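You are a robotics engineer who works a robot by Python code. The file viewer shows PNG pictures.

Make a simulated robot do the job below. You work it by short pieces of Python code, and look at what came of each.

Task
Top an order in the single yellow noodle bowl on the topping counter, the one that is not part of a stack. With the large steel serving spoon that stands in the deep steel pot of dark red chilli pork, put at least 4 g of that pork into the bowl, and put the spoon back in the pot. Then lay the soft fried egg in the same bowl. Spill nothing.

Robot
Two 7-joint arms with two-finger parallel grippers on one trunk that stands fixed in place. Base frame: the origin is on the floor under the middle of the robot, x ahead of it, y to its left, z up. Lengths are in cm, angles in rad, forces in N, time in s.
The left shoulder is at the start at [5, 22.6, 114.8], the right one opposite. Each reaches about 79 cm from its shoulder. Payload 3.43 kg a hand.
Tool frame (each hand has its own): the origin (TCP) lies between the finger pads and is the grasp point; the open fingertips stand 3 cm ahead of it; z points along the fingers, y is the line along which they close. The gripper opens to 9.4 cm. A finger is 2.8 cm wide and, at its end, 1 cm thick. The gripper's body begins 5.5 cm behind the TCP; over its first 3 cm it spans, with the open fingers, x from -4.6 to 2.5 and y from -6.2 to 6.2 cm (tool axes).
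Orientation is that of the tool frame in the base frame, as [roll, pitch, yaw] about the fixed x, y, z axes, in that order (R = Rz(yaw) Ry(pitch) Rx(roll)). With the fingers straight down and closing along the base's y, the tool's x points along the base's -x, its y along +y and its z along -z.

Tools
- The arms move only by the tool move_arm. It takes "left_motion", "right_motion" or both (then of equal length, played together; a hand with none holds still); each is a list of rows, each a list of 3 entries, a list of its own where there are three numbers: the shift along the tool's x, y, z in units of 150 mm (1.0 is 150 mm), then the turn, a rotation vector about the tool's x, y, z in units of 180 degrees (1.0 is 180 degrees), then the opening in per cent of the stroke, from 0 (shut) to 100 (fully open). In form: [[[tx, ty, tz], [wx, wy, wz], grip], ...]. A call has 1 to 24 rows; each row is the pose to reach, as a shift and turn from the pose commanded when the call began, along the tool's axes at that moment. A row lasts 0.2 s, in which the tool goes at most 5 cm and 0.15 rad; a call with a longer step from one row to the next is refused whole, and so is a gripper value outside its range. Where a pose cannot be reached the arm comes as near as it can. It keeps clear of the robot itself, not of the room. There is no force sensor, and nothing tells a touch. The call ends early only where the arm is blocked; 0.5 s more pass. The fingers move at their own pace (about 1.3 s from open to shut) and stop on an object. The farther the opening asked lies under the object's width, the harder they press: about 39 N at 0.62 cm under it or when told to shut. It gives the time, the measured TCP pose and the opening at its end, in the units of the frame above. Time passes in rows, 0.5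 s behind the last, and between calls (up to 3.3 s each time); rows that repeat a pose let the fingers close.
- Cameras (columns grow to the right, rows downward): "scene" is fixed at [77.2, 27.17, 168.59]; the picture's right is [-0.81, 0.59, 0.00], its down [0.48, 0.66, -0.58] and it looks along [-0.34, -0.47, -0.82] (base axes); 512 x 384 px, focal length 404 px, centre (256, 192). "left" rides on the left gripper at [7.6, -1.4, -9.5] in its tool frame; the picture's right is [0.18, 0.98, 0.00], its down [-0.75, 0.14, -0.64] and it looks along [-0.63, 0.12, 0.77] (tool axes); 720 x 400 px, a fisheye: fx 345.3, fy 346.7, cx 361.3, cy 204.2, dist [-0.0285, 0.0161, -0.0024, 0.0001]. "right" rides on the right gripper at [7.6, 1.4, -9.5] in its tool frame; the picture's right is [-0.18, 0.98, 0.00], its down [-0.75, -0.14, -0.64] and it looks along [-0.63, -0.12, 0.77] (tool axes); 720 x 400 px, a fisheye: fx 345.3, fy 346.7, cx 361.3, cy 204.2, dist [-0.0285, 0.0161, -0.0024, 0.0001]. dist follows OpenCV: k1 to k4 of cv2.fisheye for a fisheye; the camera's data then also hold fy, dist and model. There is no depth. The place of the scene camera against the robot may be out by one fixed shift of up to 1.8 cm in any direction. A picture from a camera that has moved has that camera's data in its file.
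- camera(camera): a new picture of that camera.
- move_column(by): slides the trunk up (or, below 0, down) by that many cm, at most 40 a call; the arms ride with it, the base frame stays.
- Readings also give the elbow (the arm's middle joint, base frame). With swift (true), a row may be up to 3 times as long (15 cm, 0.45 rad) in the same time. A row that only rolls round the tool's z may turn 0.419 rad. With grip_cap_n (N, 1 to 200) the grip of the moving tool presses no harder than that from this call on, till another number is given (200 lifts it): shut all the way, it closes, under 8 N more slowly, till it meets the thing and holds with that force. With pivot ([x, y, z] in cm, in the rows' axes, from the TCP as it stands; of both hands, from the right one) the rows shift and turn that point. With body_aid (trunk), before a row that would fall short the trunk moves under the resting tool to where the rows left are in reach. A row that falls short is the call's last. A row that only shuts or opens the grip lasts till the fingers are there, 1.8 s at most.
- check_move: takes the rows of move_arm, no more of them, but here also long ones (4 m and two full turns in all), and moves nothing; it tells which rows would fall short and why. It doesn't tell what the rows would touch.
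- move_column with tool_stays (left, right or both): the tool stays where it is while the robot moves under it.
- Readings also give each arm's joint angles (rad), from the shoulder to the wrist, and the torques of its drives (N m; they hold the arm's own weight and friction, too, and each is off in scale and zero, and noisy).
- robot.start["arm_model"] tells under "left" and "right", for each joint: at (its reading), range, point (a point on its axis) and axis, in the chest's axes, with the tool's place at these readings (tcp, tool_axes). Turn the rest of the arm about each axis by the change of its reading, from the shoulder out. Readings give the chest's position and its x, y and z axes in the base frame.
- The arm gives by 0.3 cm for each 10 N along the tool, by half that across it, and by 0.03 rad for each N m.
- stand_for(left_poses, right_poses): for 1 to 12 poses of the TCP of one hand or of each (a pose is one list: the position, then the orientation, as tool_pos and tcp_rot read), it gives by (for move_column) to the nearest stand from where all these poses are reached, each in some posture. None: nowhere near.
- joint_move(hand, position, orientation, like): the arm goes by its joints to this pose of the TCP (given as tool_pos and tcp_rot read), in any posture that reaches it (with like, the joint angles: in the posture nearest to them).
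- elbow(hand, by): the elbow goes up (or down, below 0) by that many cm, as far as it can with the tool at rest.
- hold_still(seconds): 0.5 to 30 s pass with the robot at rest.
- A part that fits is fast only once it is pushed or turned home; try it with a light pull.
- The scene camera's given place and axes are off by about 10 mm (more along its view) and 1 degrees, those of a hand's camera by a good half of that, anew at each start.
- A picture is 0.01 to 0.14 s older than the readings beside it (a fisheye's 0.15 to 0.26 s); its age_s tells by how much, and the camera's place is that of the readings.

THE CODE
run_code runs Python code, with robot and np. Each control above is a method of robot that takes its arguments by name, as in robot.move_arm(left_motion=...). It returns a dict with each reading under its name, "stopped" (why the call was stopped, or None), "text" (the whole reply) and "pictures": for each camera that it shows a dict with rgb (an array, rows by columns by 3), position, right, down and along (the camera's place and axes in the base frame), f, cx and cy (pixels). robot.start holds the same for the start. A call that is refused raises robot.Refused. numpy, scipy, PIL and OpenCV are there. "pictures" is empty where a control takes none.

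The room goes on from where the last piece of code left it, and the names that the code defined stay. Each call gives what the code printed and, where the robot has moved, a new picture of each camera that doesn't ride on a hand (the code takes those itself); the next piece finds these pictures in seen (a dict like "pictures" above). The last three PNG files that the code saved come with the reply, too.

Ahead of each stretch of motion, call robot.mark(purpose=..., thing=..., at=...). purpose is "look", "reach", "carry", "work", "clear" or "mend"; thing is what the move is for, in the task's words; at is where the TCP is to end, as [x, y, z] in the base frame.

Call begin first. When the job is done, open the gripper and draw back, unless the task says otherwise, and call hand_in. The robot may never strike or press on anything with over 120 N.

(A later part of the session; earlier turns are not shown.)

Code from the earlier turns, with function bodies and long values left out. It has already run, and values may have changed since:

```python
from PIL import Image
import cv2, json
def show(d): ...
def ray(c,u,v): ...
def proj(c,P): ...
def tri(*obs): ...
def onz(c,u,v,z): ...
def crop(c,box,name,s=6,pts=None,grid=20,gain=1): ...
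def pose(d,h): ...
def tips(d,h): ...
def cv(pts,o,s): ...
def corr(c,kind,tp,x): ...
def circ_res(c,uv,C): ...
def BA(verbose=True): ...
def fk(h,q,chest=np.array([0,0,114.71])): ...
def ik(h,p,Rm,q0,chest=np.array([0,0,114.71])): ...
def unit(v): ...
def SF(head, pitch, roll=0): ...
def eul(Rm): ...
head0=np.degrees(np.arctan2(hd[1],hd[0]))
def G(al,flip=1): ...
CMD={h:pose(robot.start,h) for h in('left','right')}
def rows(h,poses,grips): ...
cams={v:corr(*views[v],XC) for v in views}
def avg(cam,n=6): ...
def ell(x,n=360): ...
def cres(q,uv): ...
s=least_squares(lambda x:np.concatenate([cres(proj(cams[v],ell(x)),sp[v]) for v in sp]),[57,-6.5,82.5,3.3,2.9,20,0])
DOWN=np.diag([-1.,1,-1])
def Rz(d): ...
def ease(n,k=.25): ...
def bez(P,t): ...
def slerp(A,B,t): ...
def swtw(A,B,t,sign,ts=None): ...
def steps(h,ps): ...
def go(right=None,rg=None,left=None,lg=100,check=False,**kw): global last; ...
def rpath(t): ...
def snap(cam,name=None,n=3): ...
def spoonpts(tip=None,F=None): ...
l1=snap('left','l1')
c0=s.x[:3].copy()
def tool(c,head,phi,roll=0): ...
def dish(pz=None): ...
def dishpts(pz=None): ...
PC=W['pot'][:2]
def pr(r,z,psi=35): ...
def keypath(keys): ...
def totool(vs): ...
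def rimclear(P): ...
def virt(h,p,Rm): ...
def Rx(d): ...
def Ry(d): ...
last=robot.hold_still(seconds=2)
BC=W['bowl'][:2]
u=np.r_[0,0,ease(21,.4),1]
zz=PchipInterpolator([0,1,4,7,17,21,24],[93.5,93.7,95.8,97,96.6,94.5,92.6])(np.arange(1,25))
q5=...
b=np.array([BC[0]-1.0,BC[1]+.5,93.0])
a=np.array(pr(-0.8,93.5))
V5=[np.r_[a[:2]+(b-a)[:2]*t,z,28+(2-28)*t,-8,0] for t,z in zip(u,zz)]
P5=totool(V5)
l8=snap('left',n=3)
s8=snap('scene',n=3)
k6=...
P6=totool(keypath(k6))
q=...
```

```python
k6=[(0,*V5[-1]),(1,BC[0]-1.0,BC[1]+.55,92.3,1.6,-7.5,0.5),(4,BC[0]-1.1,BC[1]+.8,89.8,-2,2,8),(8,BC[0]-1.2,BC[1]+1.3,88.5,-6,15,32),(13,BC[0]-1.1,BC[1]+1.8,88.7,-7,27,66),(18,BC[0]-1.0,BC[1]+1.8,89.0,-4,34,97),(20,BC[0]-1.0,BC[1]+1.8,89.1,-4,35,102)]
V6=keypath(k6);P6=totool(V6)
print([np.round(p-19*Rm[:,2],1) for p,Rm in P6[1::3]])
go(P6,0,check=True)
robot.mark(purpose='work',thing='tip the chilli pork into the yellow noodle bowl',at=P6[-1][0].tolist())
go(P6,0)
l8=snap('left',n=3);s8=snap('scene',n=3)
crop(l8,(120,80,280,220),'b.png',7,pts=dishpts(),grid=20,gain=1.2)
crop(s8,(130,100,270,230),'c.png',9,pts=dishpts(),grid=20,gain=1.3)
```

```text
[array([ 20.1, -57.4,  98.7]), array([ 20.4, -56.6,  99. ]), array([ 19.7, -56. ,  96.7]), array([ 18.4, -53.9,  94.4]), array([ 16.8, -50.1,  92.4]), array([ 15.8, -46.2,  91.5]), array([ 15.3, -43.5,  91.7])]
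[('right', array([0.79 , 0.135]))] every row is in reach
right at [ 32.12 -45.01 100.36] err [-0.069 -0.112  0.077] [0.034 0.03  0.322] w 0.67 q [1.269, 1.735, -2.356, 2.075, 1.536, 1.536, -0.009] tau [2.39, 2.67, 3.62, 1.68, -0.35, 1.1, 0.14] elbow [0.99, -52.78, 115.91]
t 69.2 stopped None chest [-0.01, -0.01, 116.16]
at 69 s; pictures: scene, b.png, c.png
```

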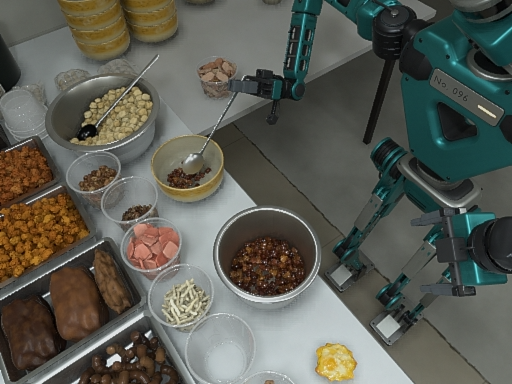

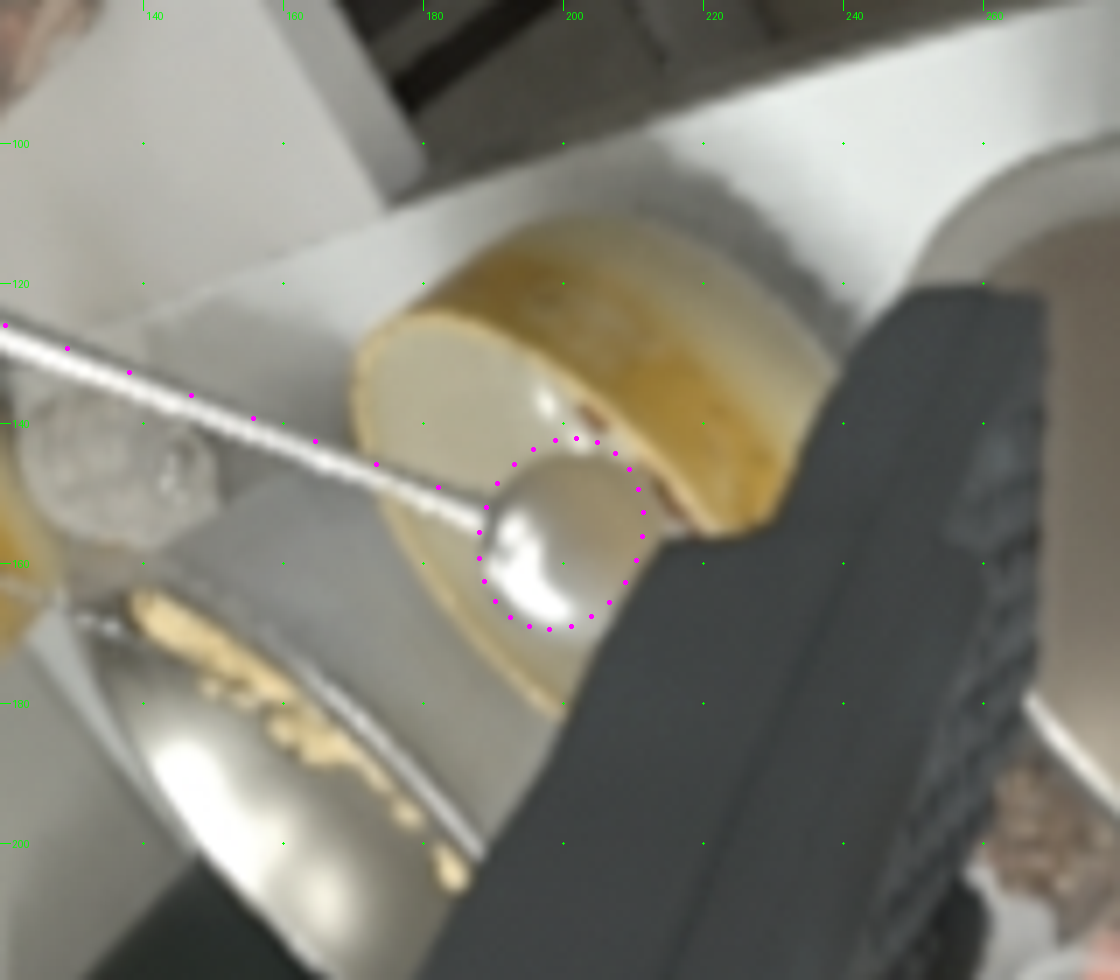

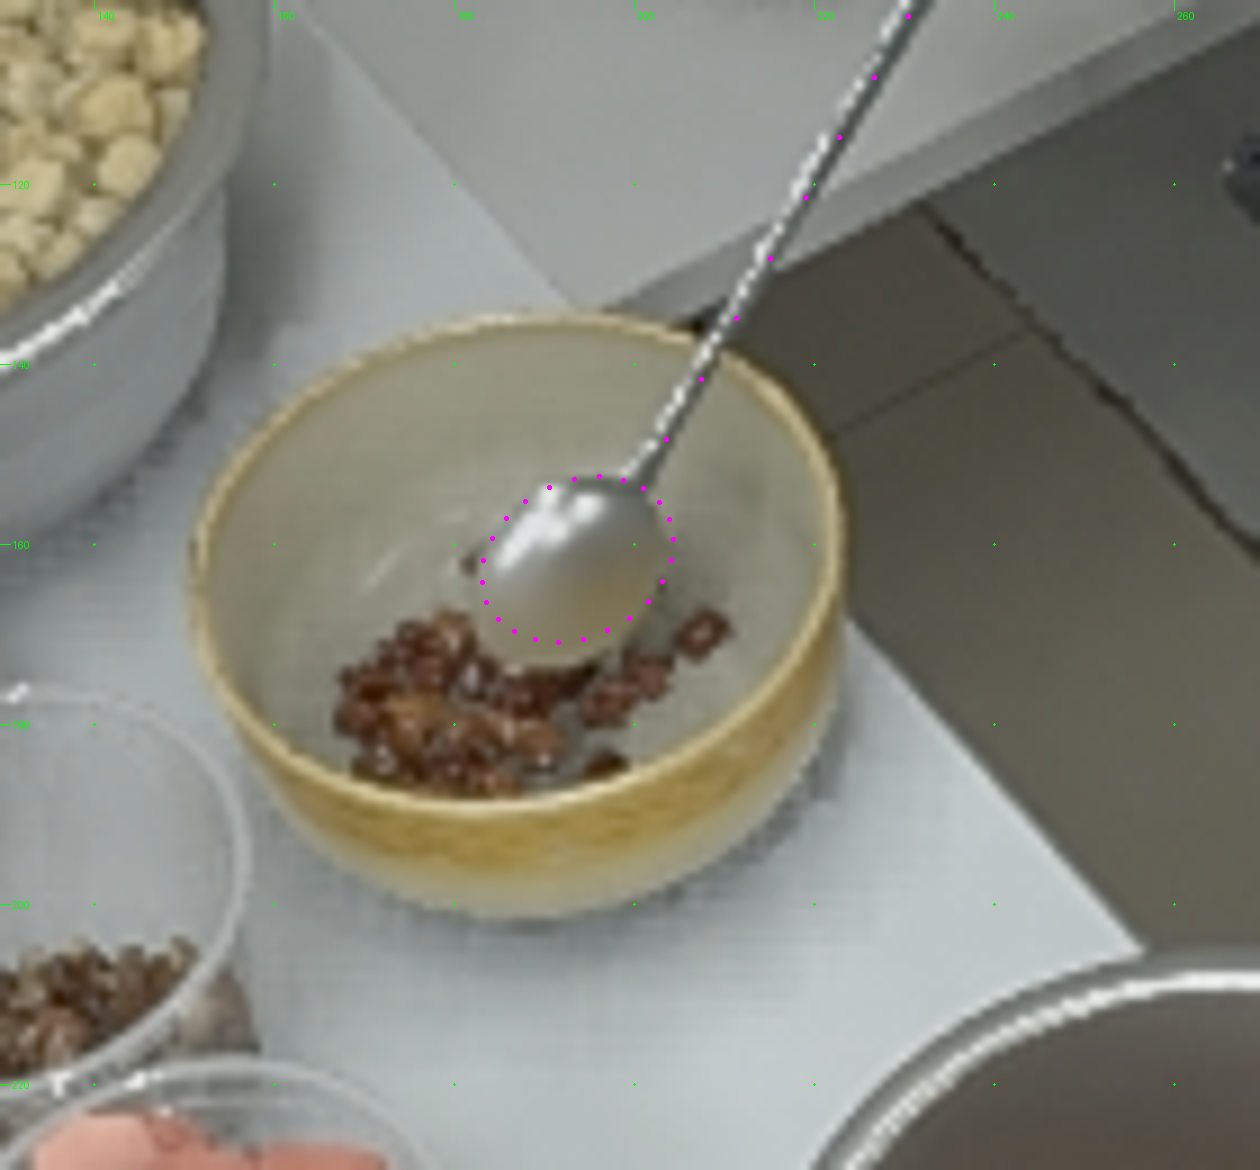

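```python
print('orig clear',rimclear([tool(c0,head0,s.x[5])]),[ (ph,rimclear([tool([57.3,-6.4,83.5],head0,ph)])) for ph in(14,15,16,17,18)])
k7=[(0,*V6[-1]),(1,BC[0]-1.0,BC[1]+1.8,89.4,-4,34.5,99),(6,BC[0]-1,BC[1]+1.6,92,-4,25,62),(11,BC[0]-.8,BC[1]+2.2,95.6,0,14,24),(15,52.3,-32.5,97.2,5,8,3),(20,53.8,-16,97.3,13,7,0),(23,55,-8.4,96.6,16.5,8,0),(24,55.2,-7.4,95.8,head0,8.5,0)]
V7=keypath(k7);P7=totool(V7)
k8=[(0,*V7[-1]),(1,55.4,-7.1,94.9,head0,9,0),(5,56.5,-6.65,88.3,head0,13.5,0),(8,57.1,-6.45,84.8,head0,16,0),(11,57.3,-6.4,83.5,head0,16.3,0)]
V8=keypath(k8);P8=totool(V8)
print(rimclear(P7+P8),[np.round(p-19*Rm[:,2],1) for p,Rm in P7[1::3]]);go(P7,0,check=True);go((P7+P8)[::2],0,check=True)
```

```text
orig clear [0.4] [(14, array([0.])), (15, array([0.])), (16, array([0.2])), (17, array([0.5])), (18, array([0.8]))]
[22.7 22.7 22.7 22.8 22.8 22.8 22.8 22.8 22.7 22.7 22.5 21.9 20.6 18.9 17.  14.7 11.8  8.8  6.6  5.7  5.9  6.9  7.7  7.5  7.   6.1  5.   3.8  2.9
  2.2  1.6  1.1  0.7  0.4  0.3] [array([ 15.7, -46.1,  92.3]), array([ 17.7, -52.5,  94.9]), array([ 20.1, -56.6, 100. ]), array([ 22.5, -58. , 106. ]), array([ 24.3, -53.8, 110.6]), array([ 26.4, -47.2, 111.4]), array([ 29.1, -38.6, 111.6]), array([ 32. , -32.4, 111.4])]
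[('right', array([3.194, 0.154]))] every row is in reach
[('right', array([6.343, 0.302]))] every row is in reach
at 69 s; pictures: scene
```

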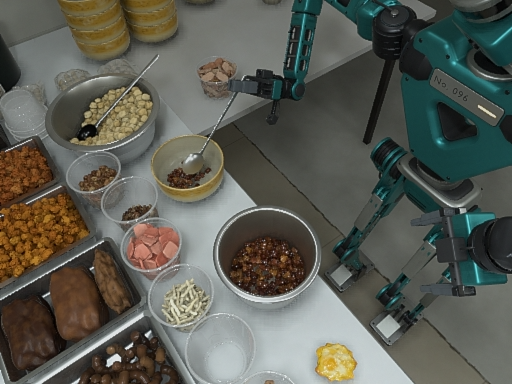

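```python
k7=[(0,*V6[-1]),(1,BC[0]-1.0,BC[1]+1.8,89.4,-4,34.5,98),(6,BC[0]-1,BC[1]+1.6,92,-4,25,63),(11,BC[0]-.8,BC[1]+2.2,95.6,0,15,28),(16,52.5,-29.5,97.3,6,8,2),(20,53.8,-16,97.3,13,7,0),(23,55,-8.4,96.6,16.5,8,0),(24,55.2,-7.4,95.8,head0,8.5,0)]
V7=keypath(k7);P7=totool(V7)
k8=[(0,*V7[-1]),(1,55.4,-7.1,94.9,head0,9,0),(5,56.5,-6.65,88.3,head0,14,0),(8,57.1,-6.45,84.8,head0,16.8,0),(11,57.3,-6.4,83.5,head0,17.2,0)]
V8=keypath(k8);P8=totool(V8)
print(steps('right',P7+P8),rimclear(P8))
robot.mark(purpose='carry',thing='serving spoon back into the pot',at=P8[-1][0].tolist())
r=go(P7,0)
if r['stopped'] is None: go(P8,0)
l8=snap('left',n=3);s8=snap('scene',n=3);r8=snap('right',n=2)
crop(l8,(180,60,400,240),'b.png',5,pts=dishpts(),grid=20,gain=1.2)
crop(s8,(130,110,340,320),'c.png',6,pts=dishpts(),grid=20,gain=1.3)
crop(r8,(250,0,450,220),'a.png',4,grid=20)
```

```text
(np.float64(3.125626859212996), 0.14025434089198832) [7.  6.1 5.  3.9 3.1 2.4 1.8 1.3 1.  0.7 0.5]
right at [ 35.6  -13.27 106.37] err [-0.086  0.116  0.064] [0.241 0.029 0.157] w 0.67 q [1.084, 1.398, -1.26, 2.25, -0.487, 0.567, 0.668] tau [8.01, 2.97, 5.4, 0.77, 0.45, -0.27, 0.05] elbow [11.71, -52.33, 113.79]
t 74.7 stopped None chest [-0.12, 0.02, 116.19]
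right at [ 39.45 -11.76  97.14] err [-0.08   0.094  0.168] [ 0.396 -0.698  0.201] w 0.68 q [0.993, 1.178, -1.356, 2.007, -0.581, 0.588, 0.667] tau [7.99, 3.34, 4.43, 0.98, 0.49, 0.04, 0.45] elbow [16.47, -50.06, 109.37]
t 77.2 stopped None chest [-0.13, 0.02, 116.19]
at 79 s; pictures: scene, b.png, c.png, a.png
```

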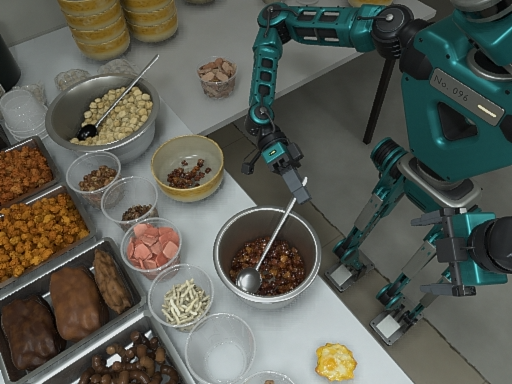

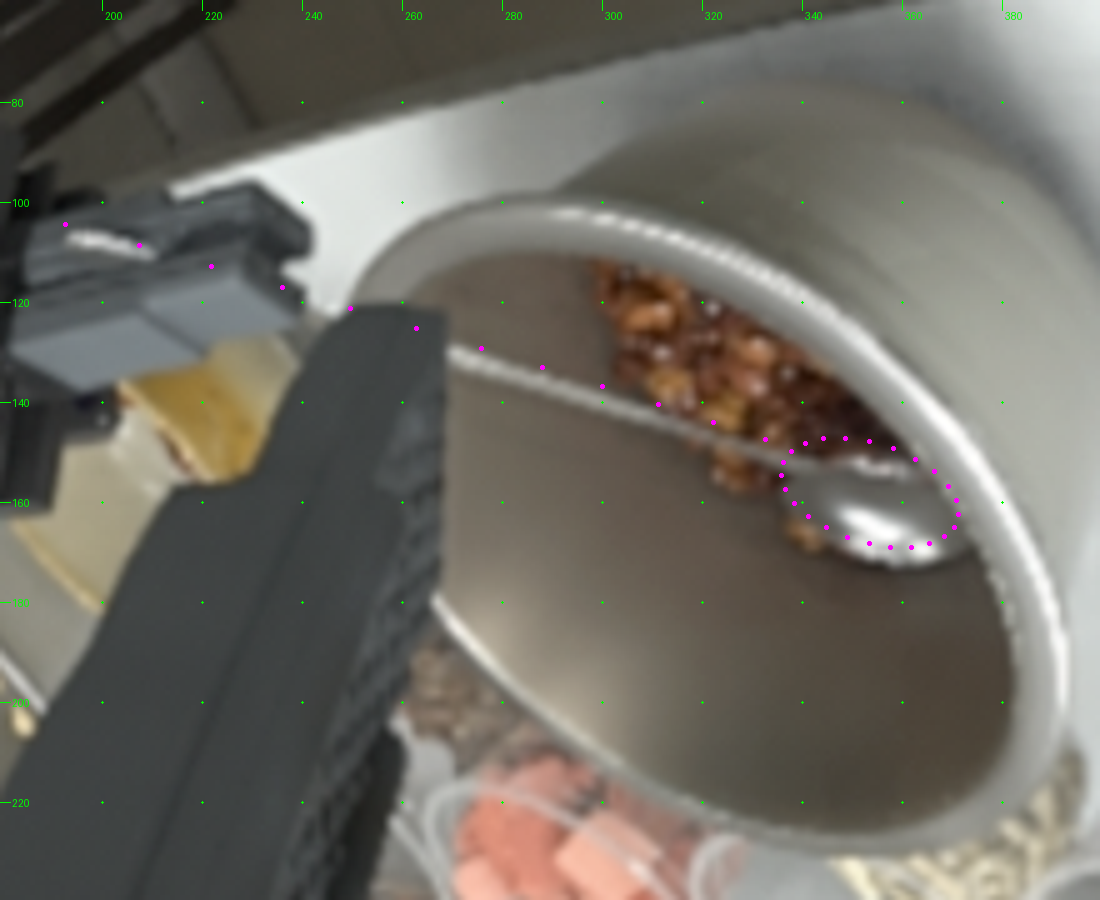

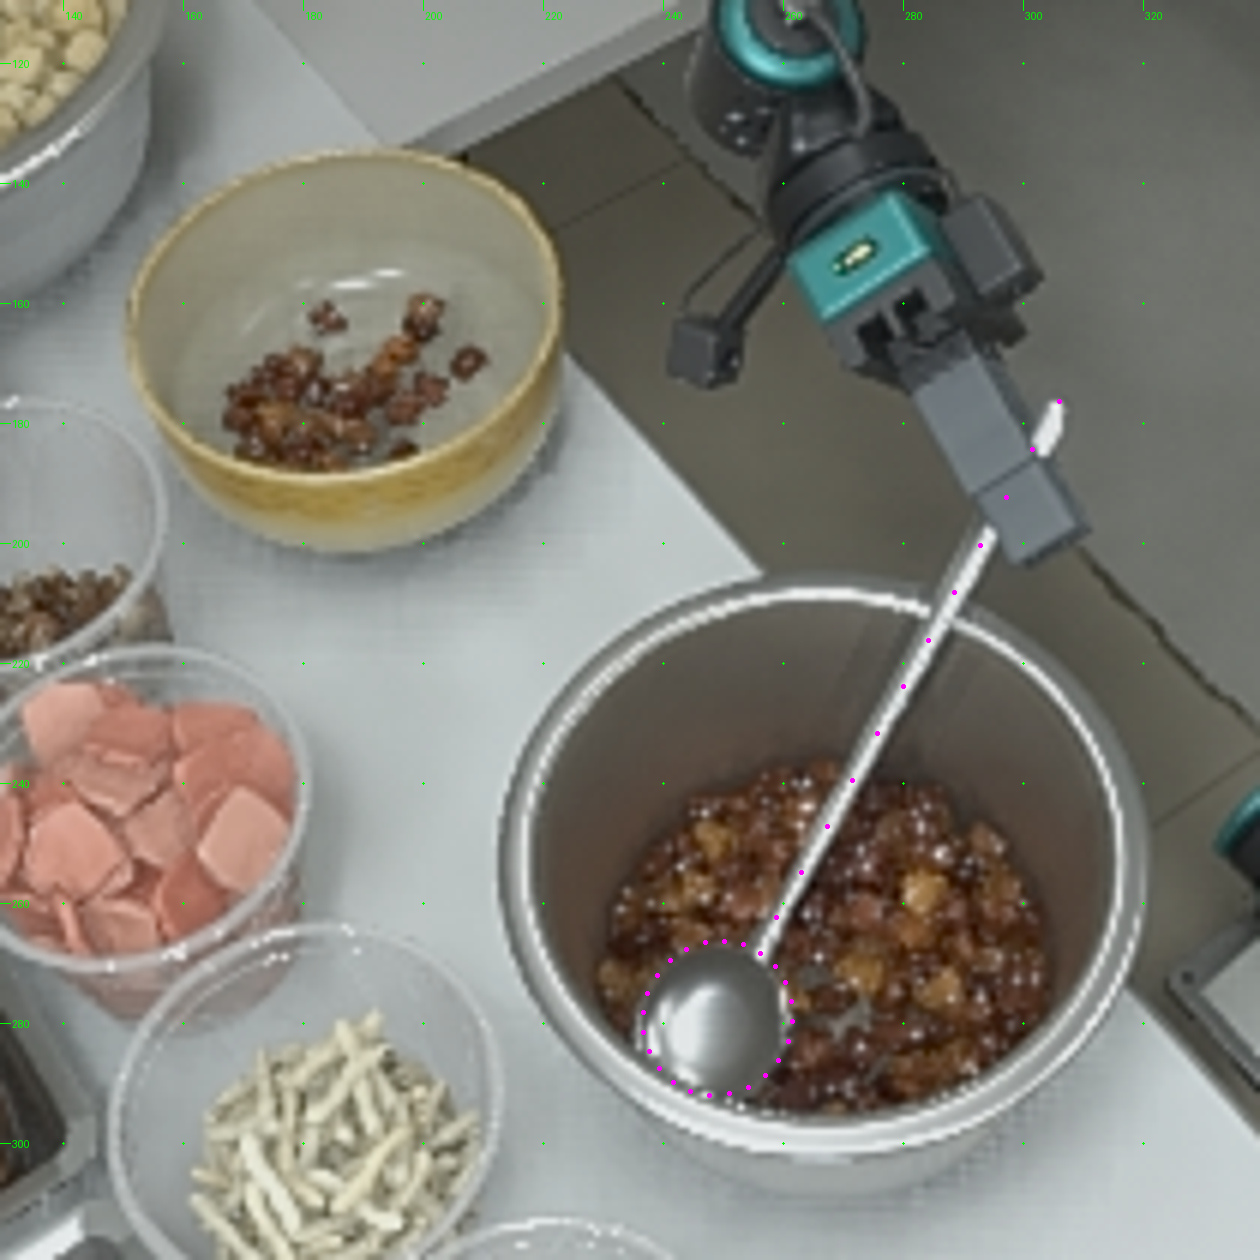

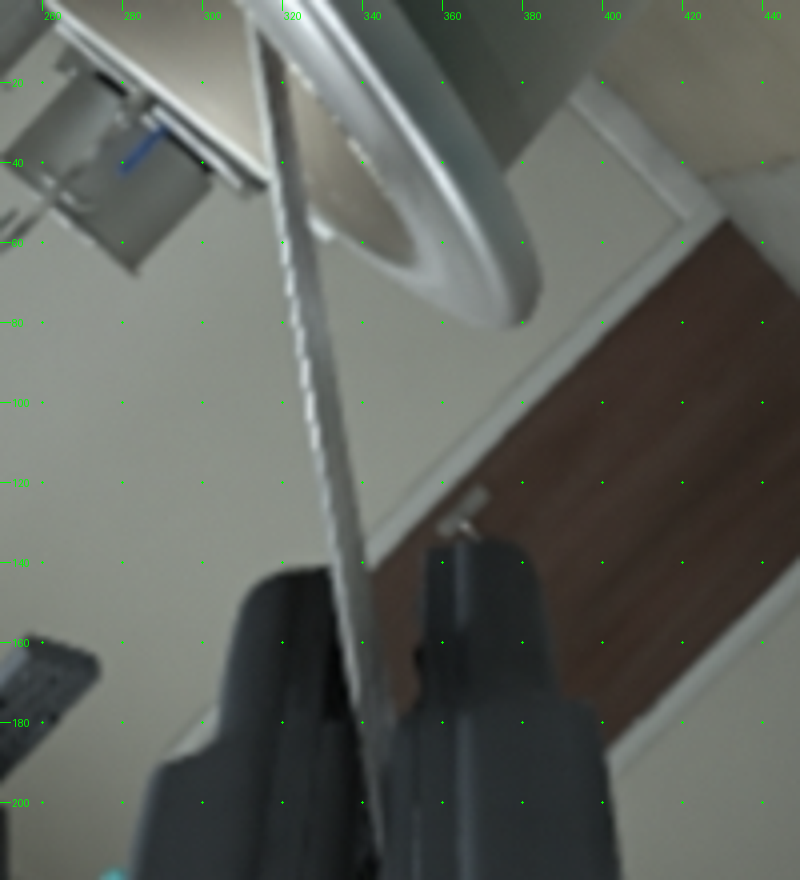

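```python
pc,Rc=CMD['right'];dn=Rc[:,1]
rp=[(pc+.15*dn,Rc),(pc+.3*dn,Rc),(pc+.35*dn,Rc),(pc+.35*dn,Rc),(pc+.35*dn,Rc)]+[(pc+.35*dn-7.5*t*Rc[:,2],Rc) for t in ease(6)]
robot.mark(purpose='clear',thing='serving spoon in the pot',at=rp[-1][0].tolist())
go(rp,[6,12,20,28,35,40,43,45,45,45,45])
l9=snap('left','l9',n=4);s9=snap('scene',n=4)
crop(l9,(0,0,720,400),'b.png',2,grid=50,pts=spoonpts())
crop(s9,(130,110,380,384),'c.png',5,pts=spoonpts(),grid=20,gain=1.2)
```

```text
right at [ 38.34 -19.    99.08] err [-0.031 -0.003  0.106] [-0.131  0.027 -0.095] w 4.24 q [0.951, 1.377, -1.274, 1.99, -0.44, 0.782, 0.557] tau [7.87, 4.26, 5.53, 1.19, 0.66, 0.08, 0.12] elbow [11.46, -51.88, 111.99]
t 81.6 stopped None chest [-0.11, 0.02, 116.19]
at 82 s; pictures: scene, b.png, c.png
```

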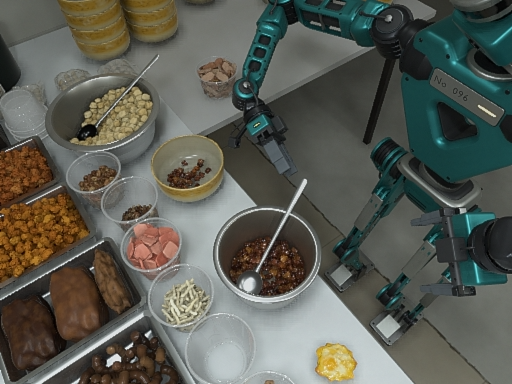

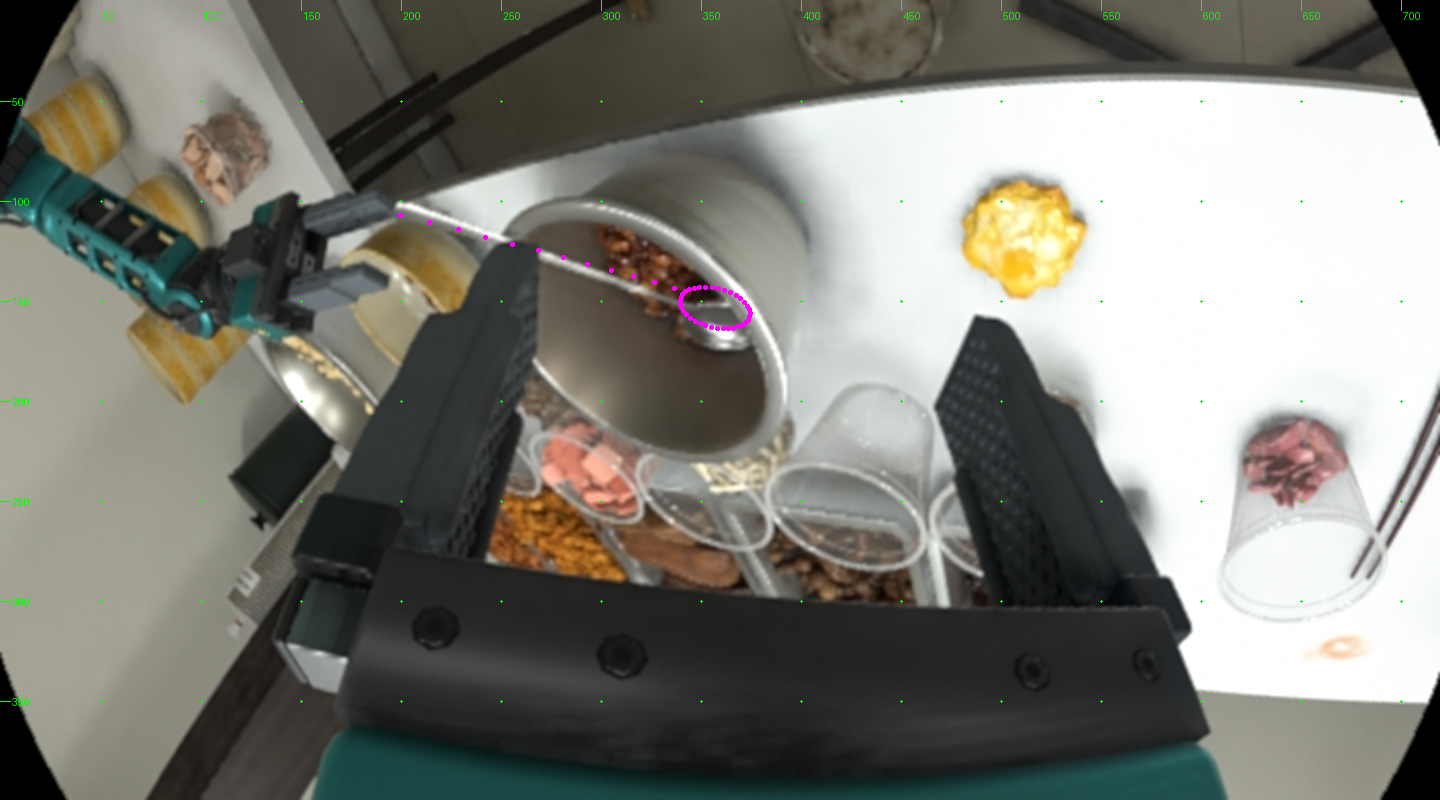

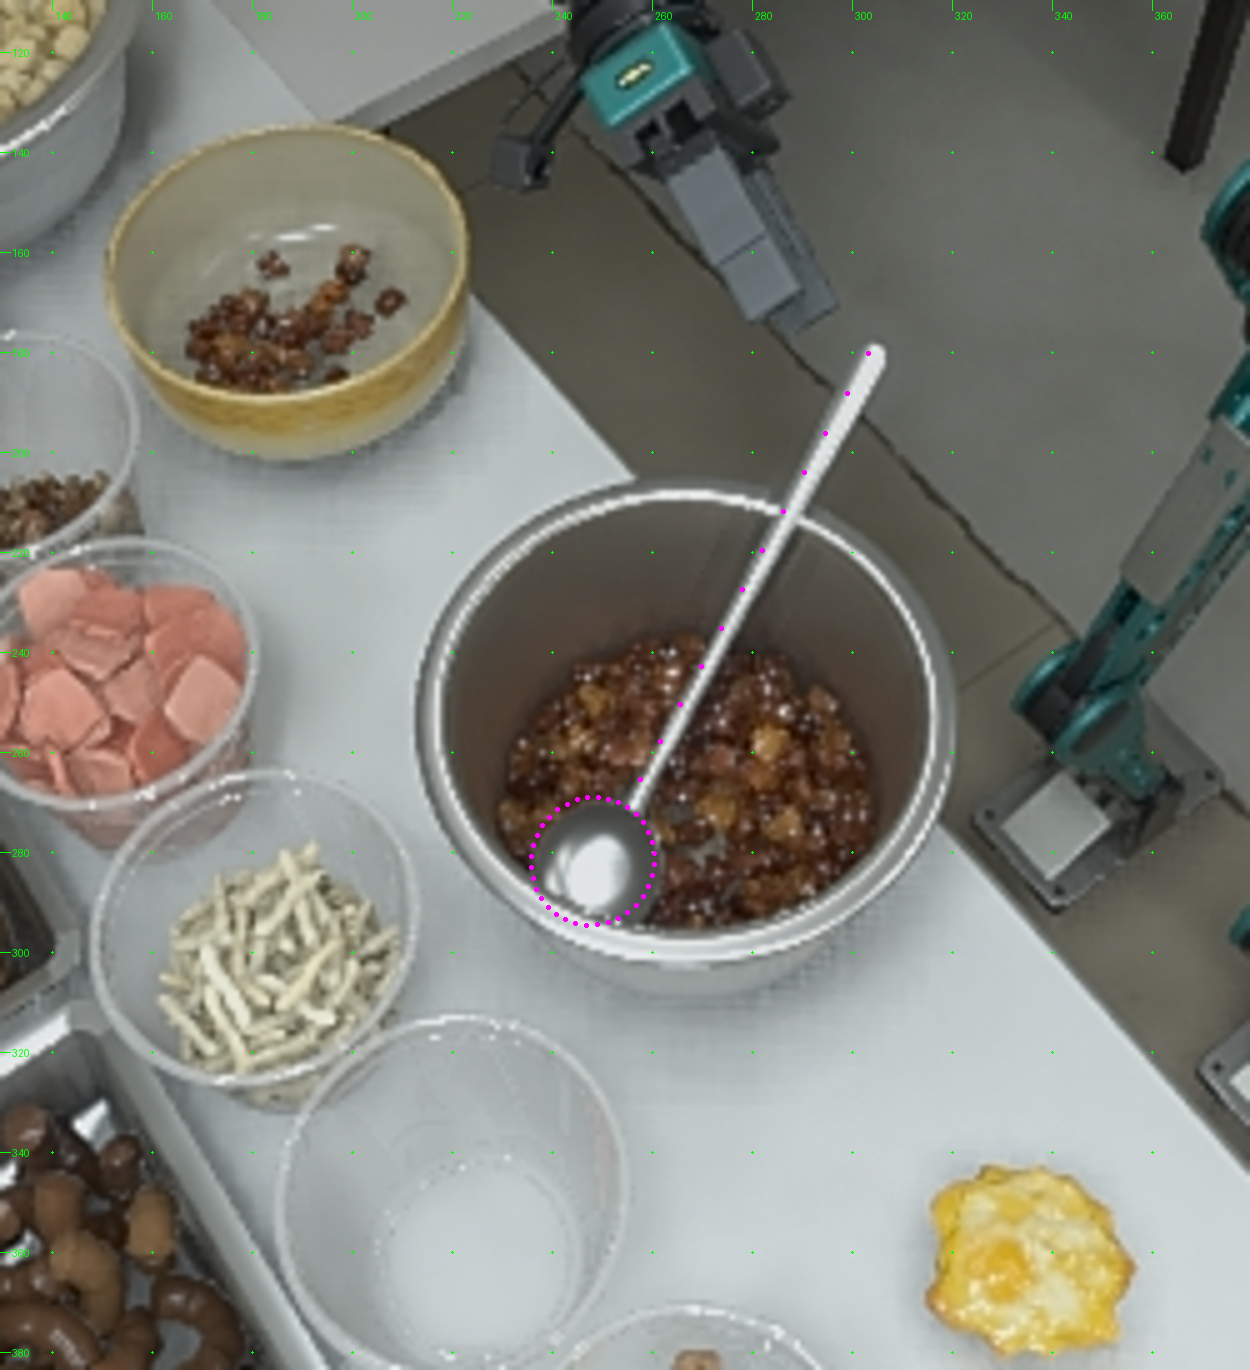

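```python
def rect(c,x0,x1,y0,y1,z,res=.025):
    xs=np.arange(x1,x0,-res);ys=np.arange(y1,y0,-res);X,Y=np.meshgrid(xs,ys,indexing='ij')
    uv=proj(c,np.c_[X.ravel(),Y.ravel(),np.full(X.size,z)]).reshape(*X.shape,2).astype(np.float32)
    return cv2.remap(c['rgb'],uv[...,0],uv[...,1],cv2.INTER_CUBIC)
vs={'l0':cams['l0'],'l1':l1,'l9':l9,'r0':cams['r0'],'s':s9}
def mask(im):
    h=cv2.cvtColor(im,cv2.COLOR_RGB2HSV);m=((h[...,1]>75)&(h[...,0]>8)&(h[...,0]<40)&(h[...,2]>90)).astype(np.uint8)
    cs,_=cv2.findContours(m,cv2.RETR_EXTERNAL,cv2.CHAIN_APPROX_NONE);return max(cs,key=cv2.contourArea)
for z in(80,80.5,81,81.5):
    out=[]
    for k,c in vs.items():
        ct=mask(rect(c,47,59,12,24,z));M=cv2.moments(ct);out.append((k,round(59-M['m01']/M['m00']*.025,2),round(24-M['m10']/M['m00']*.025,2),round(2*np.sqrt(M['m00']/np.pi)*.025,2)))
    print(z,out)
ims=[rect(c,47,59,12,24,80.8) for c in vs.values()]
Image.fromarray(np.vstack([np.hstack(ims[:3]),np.hstack(ims[3:]+[ims[0]*0])])).save('a.png')
ct=mask(rect(l9,47,59,12,24,80.8))[:,0];EP=np.c_[59-ct[:,1]*.025,24-ct[:,0]*.025]
for az in range(0,180,10):
    d=np.array([np.cos(np.radians(az)),np.sin(np.radians(az))]);w=EP@d;print(az,round(np.ptp(w),2),round((w.max()+w.min())/2-np.array([53,18])@d,2),end=' | ')
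print()
print('chop',tri((cams['l0'],627.7,109),(l1,600,26)),tri((cams['l0'],634,112.7),(l1,609,25)))
print('stain',tri((cams['r0'],637,262),(l1,596,255),(l9,671,323)))
print('chop end',tri((cams['r0'],644,233),(l1,590.5,221),(l9,676,288.5)))
```

```text
80 [('l0', 53.2, 18.26, np.float64(8.21)), ('l1', 53.46, 17.95, np.float64(8.22)), ('l9', 53.73, 17.99, np.float64(8.35)), ('r0', 53.42, 18.51, np.float64(8.25)), ('s', 52.76, 17.91, np.float64(7.97))]
80.5 [('l0', 53.03, 18.07, np.float64(8.12)), ('l1', 53.21, 17.97, np.float64(8.13)), ('l9', 53.44, 18.07, np.float64(8.24)), ('r0', 53.11, 18.16, np.float64(8.17)), ('s', 52.9, 17.95, np.float64(7.93))]
81 [('l0', 52.86, 17.87, np.float64(8.04)), ('l1', 52.95, 17.98, np.float64(8.04)), ('l9', 53.14, 18.15, np.float64(8.13)), ('r0', 52.79, 17.8, np.float64(8.09)), ('s', 53.03, 18.0, np.float64(7.88))]
81.5 [('l0', 52.69, 17.67, np.float64(7.95)), ('l1', 52.69, 17.99, np.float64(7.95)), ('l9', 52.84, 18.23, np.float64(8.03)), ('r0', 52.48, 17.44, np.float64(8.01)), ('s', 53.17, 18.04, np.float64(7.84))]
0 8.93 0.51 | 10 8.69 0.52 | 20 8.37 0.43 | 30 8.08 0.37 | 40 7.98 0.34 | 50 7.77 0.24 | 60 7.85 0.1 | 70 7.98 0.07 | 80 8.22 0.21 | 90 8.6 0.18 | 100 8.82 0.11 | 110 8.81 0.05 | 120 8.67 -0.03 | 130 8.79 0.07 | 140 9.02 0.01 | 150 9.25 -0.17 | 160 9.24 -0.36 | 170 9.01 -0.52 | 
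chop (array([45.652, 51.736, 80.042]), [0.18, 0.18]) (array([45.616, 53.327, 80.498]), [0.1, 0.1])
stain (array([101.996,  56.144,  80.036]), [0.16, 0.34, 0.35])
chop end (array([87.223, 51.434, 80.698]), [0.18, 0.1, 0.22])
at 82 s; pictures: a.png
```

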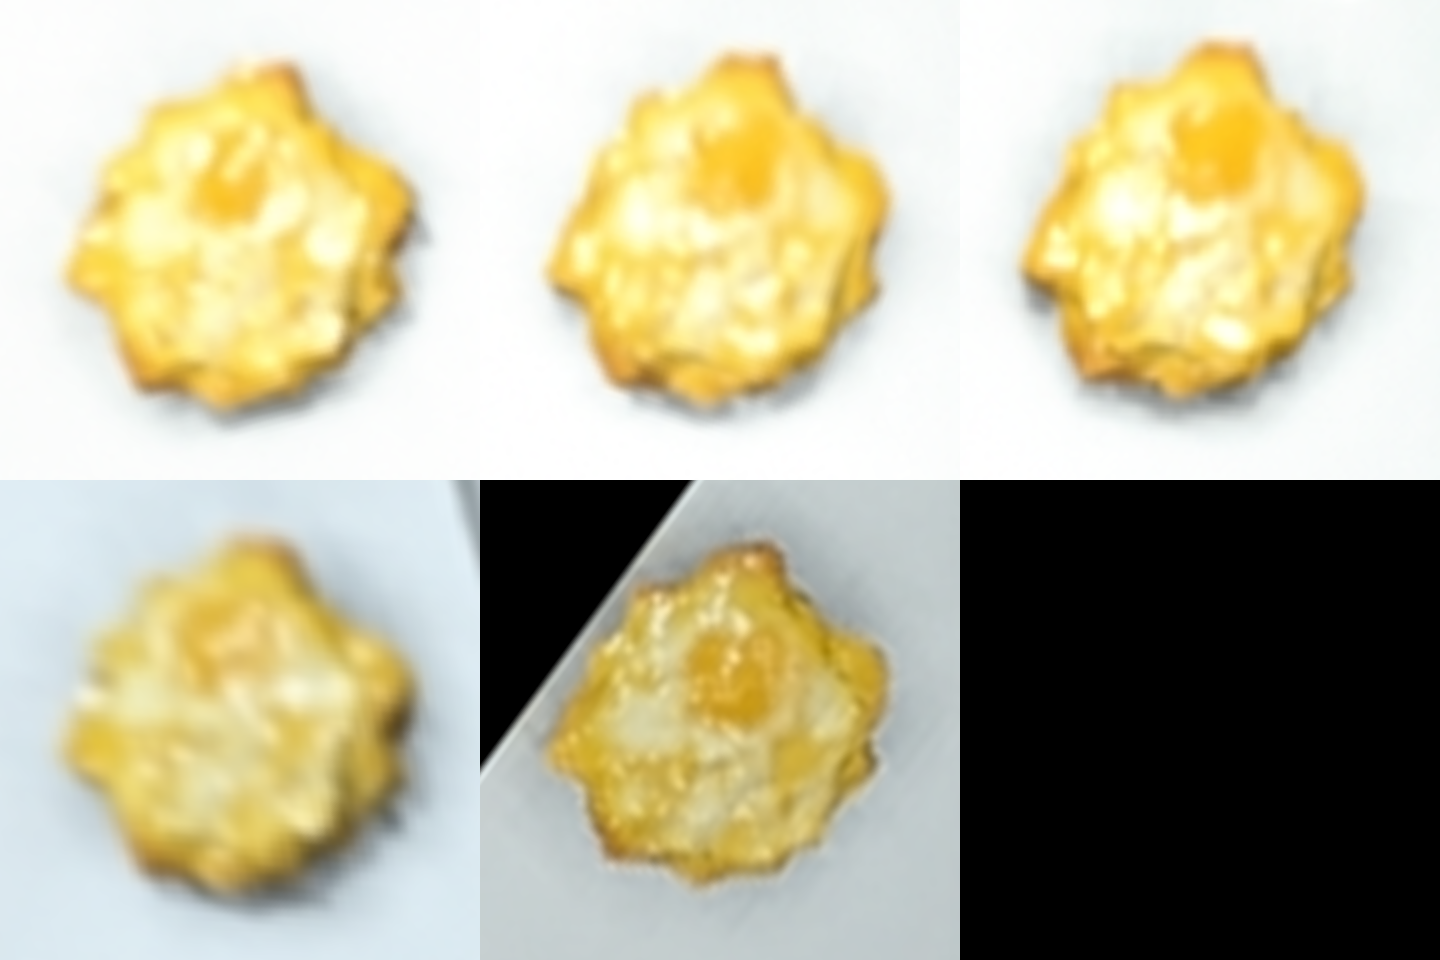

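```python
EC=np.array([53.0,18.0])
Es=[]
for c in vs.values():
    ct=mask(rect(c,47,59,12,24,80.95))[:,0];Es.append(np.c_[59-ct[:,1]*.025,24-ct[:,0]*.025]-EC)
for az in range(110,165,5):
    d=np.array([np.cos(np.radians(az)),np.sin(np.radians(az))]);n=np.array([-d[1],d[0]])
    w=np.array([[ (e@d)[np.abs(e@n)<1.5].min(),(e@d)[np.abs(e@n)<1.5].max(),(e@d).min(),(e@d).max()] for e in Es]).mean(0);print(az,w,np.round([w[1]-w[0],w[3]-w[2]],2))
def ER(az,t): return Rz(az)@Ry(-t)@np.diag([1.,-1,-1])   # camera on the far side
HT=np.array([37.2,-12.5,98.1])
def segd(a,b,p):
    t=np.clip((p-a)@(b-a)/((b-a)@(b-a)),0,1);return np.linalg.norm(a+t*(b-a)-p)
for zs in(116,113,110,107):
  for az,t in[(48,16),(48,18),(48,20),(48,22),(48,25),(48,28)]:
    Rm=ER(az,t);p=np.r_[EC,80.15+1.4*np.sin(np.radians(t))]-3*Rm[:,2];ch=np.array([0,0,zs])
    q,e=ik('right',p,Rm,np.array([1.6,-.3,-1.5,.7,-1.2,1.0,0]),ch);J=fk('right',q,ch)[2]
    print(zs,az,t,q,round(e,2),'elb',J[3],'d',round(min(segd(J[1],J[3],HT),segd(J[3],J[5],HT)),1))
for t in(14,16,18,20,22,25,28):
    Rm=ER(48,t);p=np.r_[EC,80.15+1.4*np.sin(np.radians(t))]-3*Rm[:,2]
    print(t,robot.stand_for(right_poses=[p.tolist()+eul(Rm)])['text'])
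```

```text
110 [-4.393  4.392 -4.393  4.392] [8.78 8.78]
115 [-4.363  4.329 -4.363  4.329] [8.69 8.69]
120 [-4.314  4.245 -4.314  4.245] [8.56 8.56]
125 [-4.25   4.255 -4.25   4.256] [8.51 8.51]
130 [-4.164  4.351 -4.164  4.351] [8.51 8.51]
135 [-4.045  4.412 -4.066  4.412] [8.46 8.48]
140 [-4.118  4.456 -4.215  4.456] [8.57 8.67]
145 [-4.343  4.467 -4.357  4.467] [8.81 8.82]
150 [-4.472  4.447 -4.472  4.447] [8.92 8.92]
155 [-4.555  4.394 -4.555  4.394] [8.95 8.95]
160 [-4.606  4.312 -4.606  4.312] [8.92 8.92]
116 48 16 [ 1.258 -0.371 -1.58   0.59  -1.868  1.109  0.163] 0.23 elb [ 31.247  -9.674 107.5  ] d 11.0
116 48 18 [ 1.385 -0.365 -1.922  0.646 -1.517  0.954  0.216] 0.0 elb [ 32.117  -9.978 110.208] d 12.6
116 48 20 [ 1.399 -0.328 -1.935  0.725 -1.544  0.906  0.271] 0.0 elb [ 32.63  -11.021 110.467] d 12.3
116 48 22 [ 1.408 -0.295 -1.944  0.793 -1.579  0.862  0.324] 0.0 elb [ 33.035 -11.944 110.66 ] d 12.0
116 48 25 [ 1.416 -0.252 -1.952  0.88  -1.645  0.802  0.401] 0.0 elb [ 33.501 -13.188 110.796] d 11.5
116 48 28 [ 1.413 -0.212 -1.946  0.954 -1.734  0.753  0.479] 0.0 elb [ 33.833 -14.359 110.654] d 10.8
113 48 16 [ 1.44  -0.371 -1.879  0.646 -1.493  1.043  0.204] 0.0 elb [ 32.308  -9.762 108.793] d 11.6
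113 48 18 [ 1.459 -0.334 -1.905  0.729 -1.498  0.989  0.256] 0.0 elb [ 32.84  -10.82  109.217] d 11.4
113 48 20 [ 1.47  -0.3   -1.915  0.8   -1.526  0.943  0.305] 0.0 elb [ 33.258 -11.783 109.459] d 11.2
113 48 22 [ 1.478 -0.27  -1.922  0.863 -1.56   0.9    0.353] 0.0 elb [ 33.598 -12.657 109.637] d 10.9
113 48 25 [ 1.483 -0.229 -1.928  0.946 -1.625  0.841  0.425] 0.0 elb [ 33.999 -13.859 109.751] d 10.5
113 48 28 [ 1.478 -0.189 -1.922  1.018 -1.71   0.794  0.498] 0.0 elb [ 34.3   -15.003 109.591] d 9.9
110 48 16 [ 1.514 -0.348 -1.872  0.71  -1.454  1.075  0.231] 0.0 elb [ 32.83  -10.396 107.826] d 10.5
110 48 18 [ 1.526 -0.312 -1.882  0.786 -1.476  1.028  0.279] 0.0 elb [ 33.28  -11.428 108.115] d 10.3
110 48 20 [ 1.535 -0.28  -1.89   0.853 -1.503  0.983  0.324] 0.0 elb [ 33.642 -12.356 108.346] d 10.1
110 48 22 [ 1.542 -0.25  -1.896  0.914 -1.535  0.94   0.369] 0.0 elb [ 33.94  -13.207 108.517] d 9.9
110 48 25 [ 1.546 -0.21  -1.901  0.994 -1.597  0.881  0.437] 0.0 elb [ 34.301 -14.389 108.628] d 9.5
110 48 28 [ 1.541 -0.172 -1.896  1.065 -1.677  0.833  0.506] 0.0 elb [ 34.585 -15.513 108.486] d 9.0
107 48 16 [ 1.577 -0.332 -1.846  0.75  -1.43   1.116  0.245] 0.0 elb [ 33.108 -10.856 106.626] d 9.3
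107 48 18 [ 1.587 -0.296 -1.854  0.824 -1.45   1.069  0.29 ] 0.0 elb [ 33.509 -11.864 106.906] d 9.1
107 48 20 [ 1.595 -0.264 -1.862  0.889 -1.476  1.024  0.333] 0.0 elb [ 33.836 -12.779 107.133] d 8.9
107 48 22 [ 1.601 -0.235 -1.868  0.948 -1.507  0.981  0.375] 0.0 elb [ 34.108 -13.625 107.302] d 8.8
107 48 25 [ 1.605 -0.195 -1.873  1.028 -1.564  0.923  0.439] 0.0 elb [ 34.442 -14.801 107.424] d 8.5
107 48 28 [ 1.602 -0.158 -1.87   1.099 -1.638  0.873  0.505] 0.0 elb [ 34.714 -15.913 107.322] d 8.0
14 by: None
16 by: None
18 by: -10.0
20 by: -10.0
22 by: -10.0
25 by: -10.0
28 by: -10.0
at 82 s; pictures: scene
```

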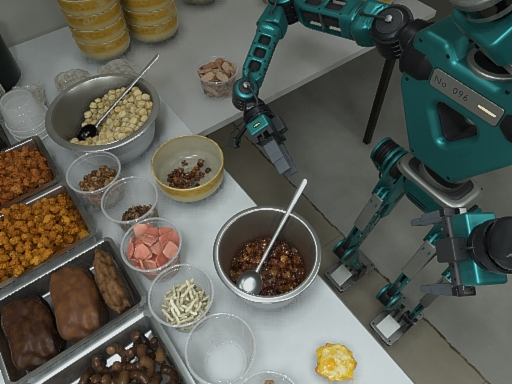

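```python
def eggpose(az,t,zc=80.15,off=(0,0)):
    Rm=ER(az,t);return np.r_[EC+off,zc+1.4*np.sin(np.radians(t))]-3*Rm[:,2],Rm
pl,Rl=CMD['left'];pc,Rc=CMD['right']
LP=np.array([30,44,114.]);LR=Rx(-25)@Rz(5)@DOWN
print(ik('left',LP,LR,np.array(last['left_joint angles']),np.array([0,0,116.2])),proj(virt('left',LP,LR),np.array([[53,18,81],[37,-12.5,98]])))
N=22
lp=[(bez([pl,LP],t),slerp(Rl,LR,t)) for t in np.r_[ease(12),np.ones(N-12)]]
for t in(18,20,22,25):
    pe,Re=eggpose(44,t);pp=pe+[-1.5,-1.5,8]
    rp=[(bez([pc,pc+[0,-2,16],[46,8,113],pp],k),slerp(Rc,Re,min(1,k*1.15))) for k in ease(N)]
    print(t,end=' ');go(rp+[(pe+[0,0,3],Re),(pe,Re)],100,lp+lp[-1:]*2,check=True)
```

```text
(array([ 1.692,  1.652, -1.181,  1.747, -1.009,  1.977, -2.727]), np.float64(0.002306818877401632)) [[274.102 139.582]
 [ 92.673  33.639]]
18 [('right', array([5.431, 0.129])), ('left', array([3.031, 0.068]))] every row is in reach
20 [('right', array([5.431, 0.129])), ('left', array([3.031, 0.068]))] every row is in reach
22 [('right', array([5.431, 0.129])), ('left', array([3.031, 0.068]))] every row is in reach
25 [('right', array([5.431, 0.129])), ('left', array([3.031, 0.068]))] every row is in reach
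at 82 s; pictures: scene
```

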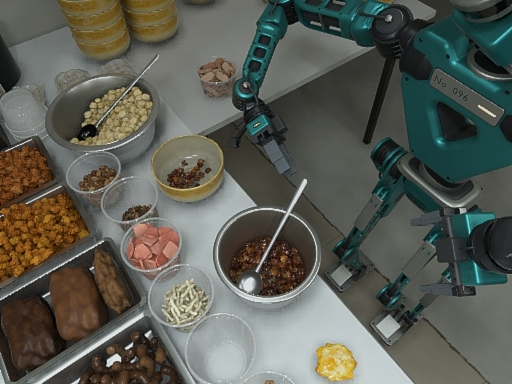

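```python
def hand(p,Rm,w):
    P=[[x,s_*(w/2+y),z] for x in(-1.4,1.4) for s_ in(-1,1) for y,z in((0,3),(1,3),(0,0),(1.6,0),(1.6,-3),(0,-3))]
    P+=[[x,y,z] for x in(-4.6,-1,2.5) for y in(-6.2,-3,0,3,6.2) for z in(-5.5,-8.5)]+[[x,y,-13] for x in(-4.6,3) for y in(-5,0,5)]
    P+=[[7.6+x,1.4+y,-9.5+z] for x in(-1.5,2.5) for y in(-2,2) for z in(-2.5,1.5)]
    return p+np.array(P)@Rm.T
HN=np.array([54.8,-7.1,84.6])
def clear(ps,ws):
    o=[]
    for (p,Rm),w in zip(ps,ws):
        H=hand(p,Rm,w);r=np.linalg.norm(H[:,:2]-PC,axis=1);rb=np.linalg.norm(H[:,:2]-BC,axis=1)
        o.append([min(segd(HT,HN,x) for x in H),np.hypot(np.maximum(r-11.4,0),np.maximum(H[:,2]-92.85,0)).min(),np.hypot(rb-9.2,H[:,2]-88.8).min()])
    return np.round(np.array(o).T,1)
AZ,TL=44,18
pe,Re=eggpose(AZ,TL);pp=pe+[-.8,0,6]
N=24
lp=[(bez([pl,LP],t),slerp(Rl,LR,t)) for t in np.r_[ease(12),np.ones(N-12)]]
ks=ease(N,.2)
rp=[(bez([pc,pc+[0,-2,13],[42,-6,112],[49,16,110],pp],k),slerp(Rc,Re,min(1,k*1.15))) for k in ks]
gs=np.interp(ks,[0,.3,.7,1],[45,45,100,100])
print(clear(rp+[(pe,Re)],np.r_[gs,100]*.094));go(rp,gs,lp,check=True)
q=np.array(last['right_joint angles']);ch=np.array([0,0,116.2])
for (p,Rm),(a_,_) in list(zip(rp,lp))[1::2]:
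    q,e=ik('right',p,Rm,q,ch);J=fk('right',q,ch)[2];print(p,q,round(e,2),J[3],round(min(segd(J[1],J[3],HT),segd(J[3],J[5],HT)),1),'left dist',round(np.linalg.norm(a_-p),1))
for t in(15,16,17):
    print(t,end=' ');go(rp[1::2]+[eggpose(AZ,t)],100,lp[1::2]+lp[-1:],check=True)
```

```text
[[ 3.9  4.   4.3  4.8  5.2  5.6  5.9  6.3  6.8  7.7  9.  10.5 12.1 13.6 15.1 16.5 17.9 18.9 19.6 19.4 18.9 18.4 18.  17.9 16.2]
 [ 7.1  7.5  8.2  9.   9.8 10.4 10.9 11.4 11.6 11.8 11.6 11.3 10.7 10.   9.   7.8  6.5  5.4  5.3  5.6  4.9  3.7  3.2  3.2  2.5]
 [ 6.7  7.6  9.  11.1 13.8 16.7 19.6 21.7 23.6 25.6 27.7 29.8 31.4 32.9 34.5 36.1 37.5 38.9 40.  40.5 40.6 40.5 40.4 40.3 39.7]]
[('right', array([3.393, 0.111])), ('left', array([3.031, 0.068]))] every row is in reach
[ 38.381 -19.123 100.066] [ 0.987  1.379 -1.264  1.993 -0.481  0.814  0.593] 0.0 [ 11.719 -52.025 112.476] 25.8 left dist 40.9
[ 38.534 -18.95  102.928] [ 1.09   1.367 -1.232  2.005 -0.6    0.899  0.693] 0.0 [ 12.382 -51.938 113.094] 26.9 left dist 45.3
[ 39.12  -17.197 106.242] [ 1.244  1.278 -1.207  2.004 -0.769  1.014  0.814] 0.0 [ 15.234 -51.109 113.476] 27.6 left dist 48.9
[ 40.143 -13.775 108.406] [ 1.389  1.117 -1.221  1.978 -0.931  1.108  0.899] 0.0 [ 19.89  -49.042 114.15 ] 27.5 left dist 51.4
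[ 41.533  -9.098 109.401] [ 1.509  0.91  -1.268  1.918 -1.081  1.178  0.938] 0.0 [ 25.143 -45.386 115.544] 27.2 left dist 52.5
[ 43.212  -3.602 109.269] [ 1.599  0.679 -1.336  1.814 -1.216  1.229  0.926] 0.0 [ 29.844 -40.128 117.359] 26.3 left dist 49.6
[ 45.081   2.227 107.971] [ 1.657  0.439 -1.414  1.663 -1.338  1.262  0.86 ] 0.0 [ 33.211 -33.683 118.957] 24.9 left dist 44.8
[ 47.021   7.853 105.394] [ 1.683  0.203 -1.501  1.473 -1.45   1.275  0.749] 0.0 [ 34.959 -26.725 119.706] 23.2 left dist 40.9
[ 48.888  12.692 101.345] [ 1.67  -0.019 -1.601  1.26  -1.558  1.258  0.608] 0.0 [ 35.2   -19.993 119.127] 21.1 left dist 38.7
[50.472 16.023 95.779] [ 1.59  -0.188 -1.691  1.043 -1.639  1.194  0.493] 0.0 [ 34.477 -14.93  116.529] 18.1 left dist 39.2
[51.301 17.181 91.169] [ 1.497 -0.263 -1.734  0.897 -1.669  1.126  0.435] 0.0 [ 33.73  -12.772 113.754] 15.5 left dist 41.2
[51.533 17.356 89.436] [ 1.462 -0.284 -1.749  0.848 -1.678  1.1    0.413] 0.0 [ 33.411 -12.171 112.725] 14.5 left dist 42.2
15 [('right', array([6.678, 0.222])), ('left', array([6.061, 0.136]))] every row is in reach
16 [('right', array([6.678, 0.222])), ('left', array([6.061, 0.136]))] every row is in reach
17 [('right', array([6.678, 0.222])), ('left', array([6.061, 0.136]))] every row is in reach
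at 82 s; pictures: scene
```

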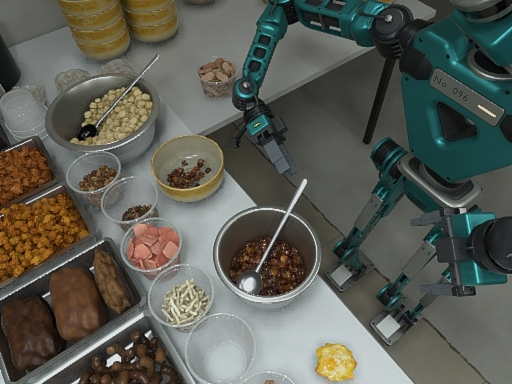

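```python
AZ,TL=44,17
pe,Re=eggpose(AZ,TL);pp=pe+[-.6,0,7]
rp=[(bez([pc,pc+[0,-2,13],[42,-6,112],[49,16,110],pp],k),slerp(Rc,Re,min(1,k*1.15))) for k in ks]
robot.mark(purpose='reach',thing='soft fried egg',at=pe.tolist())
go(rp,gs,lp)
r10=snap('right','r10',n=4);l10=snap('left','l10',n=3)
EO=np.c_[Es[1][::25]+EC,np.full(len(Es[1][::25]),80.95)]
crop(r10,(0,0,720,400),'a.png',2,grid=50,pts=EO)
crop(l10,(0,0,720,400),'b.png',2,grid=50,pts=EO)
Image.fromarray(snap('scene')['rgb']).resize((1280,960),Image.BICUBIC).save('c.png')
```

```text
right at [51.69 17.52 90.57] err [-0.079  0.129  0.142] [-0.005  0.21  -0.011] w 9.38 q [1.478, -0.298, -1.721, 0.817, -1.662, 1.143, 0.384] tau [14.83, -0.66, 3.9, -0.06, -0.21, -0.35, 0.11] elbow [33.38, -11.65, 112.99]
left at [ 30.12  44.07 114.01] err [0.12 0.07 0.01] [0.182 0.081 0.077] w 9.37 q [1.822, 1.646, -1.293, 1.744, -1.016, 1.993, -2.716] tau [5.13, -1.82, 6.1, 0.45, 0.6, -0.01, -0.13] elbow [4.62, 53.0, 116.54]
t 86.7 stopped None chest [0.06, -0.07, 116.12]
at 87 s; pictures: scene, a.png, b.png, c.png
```

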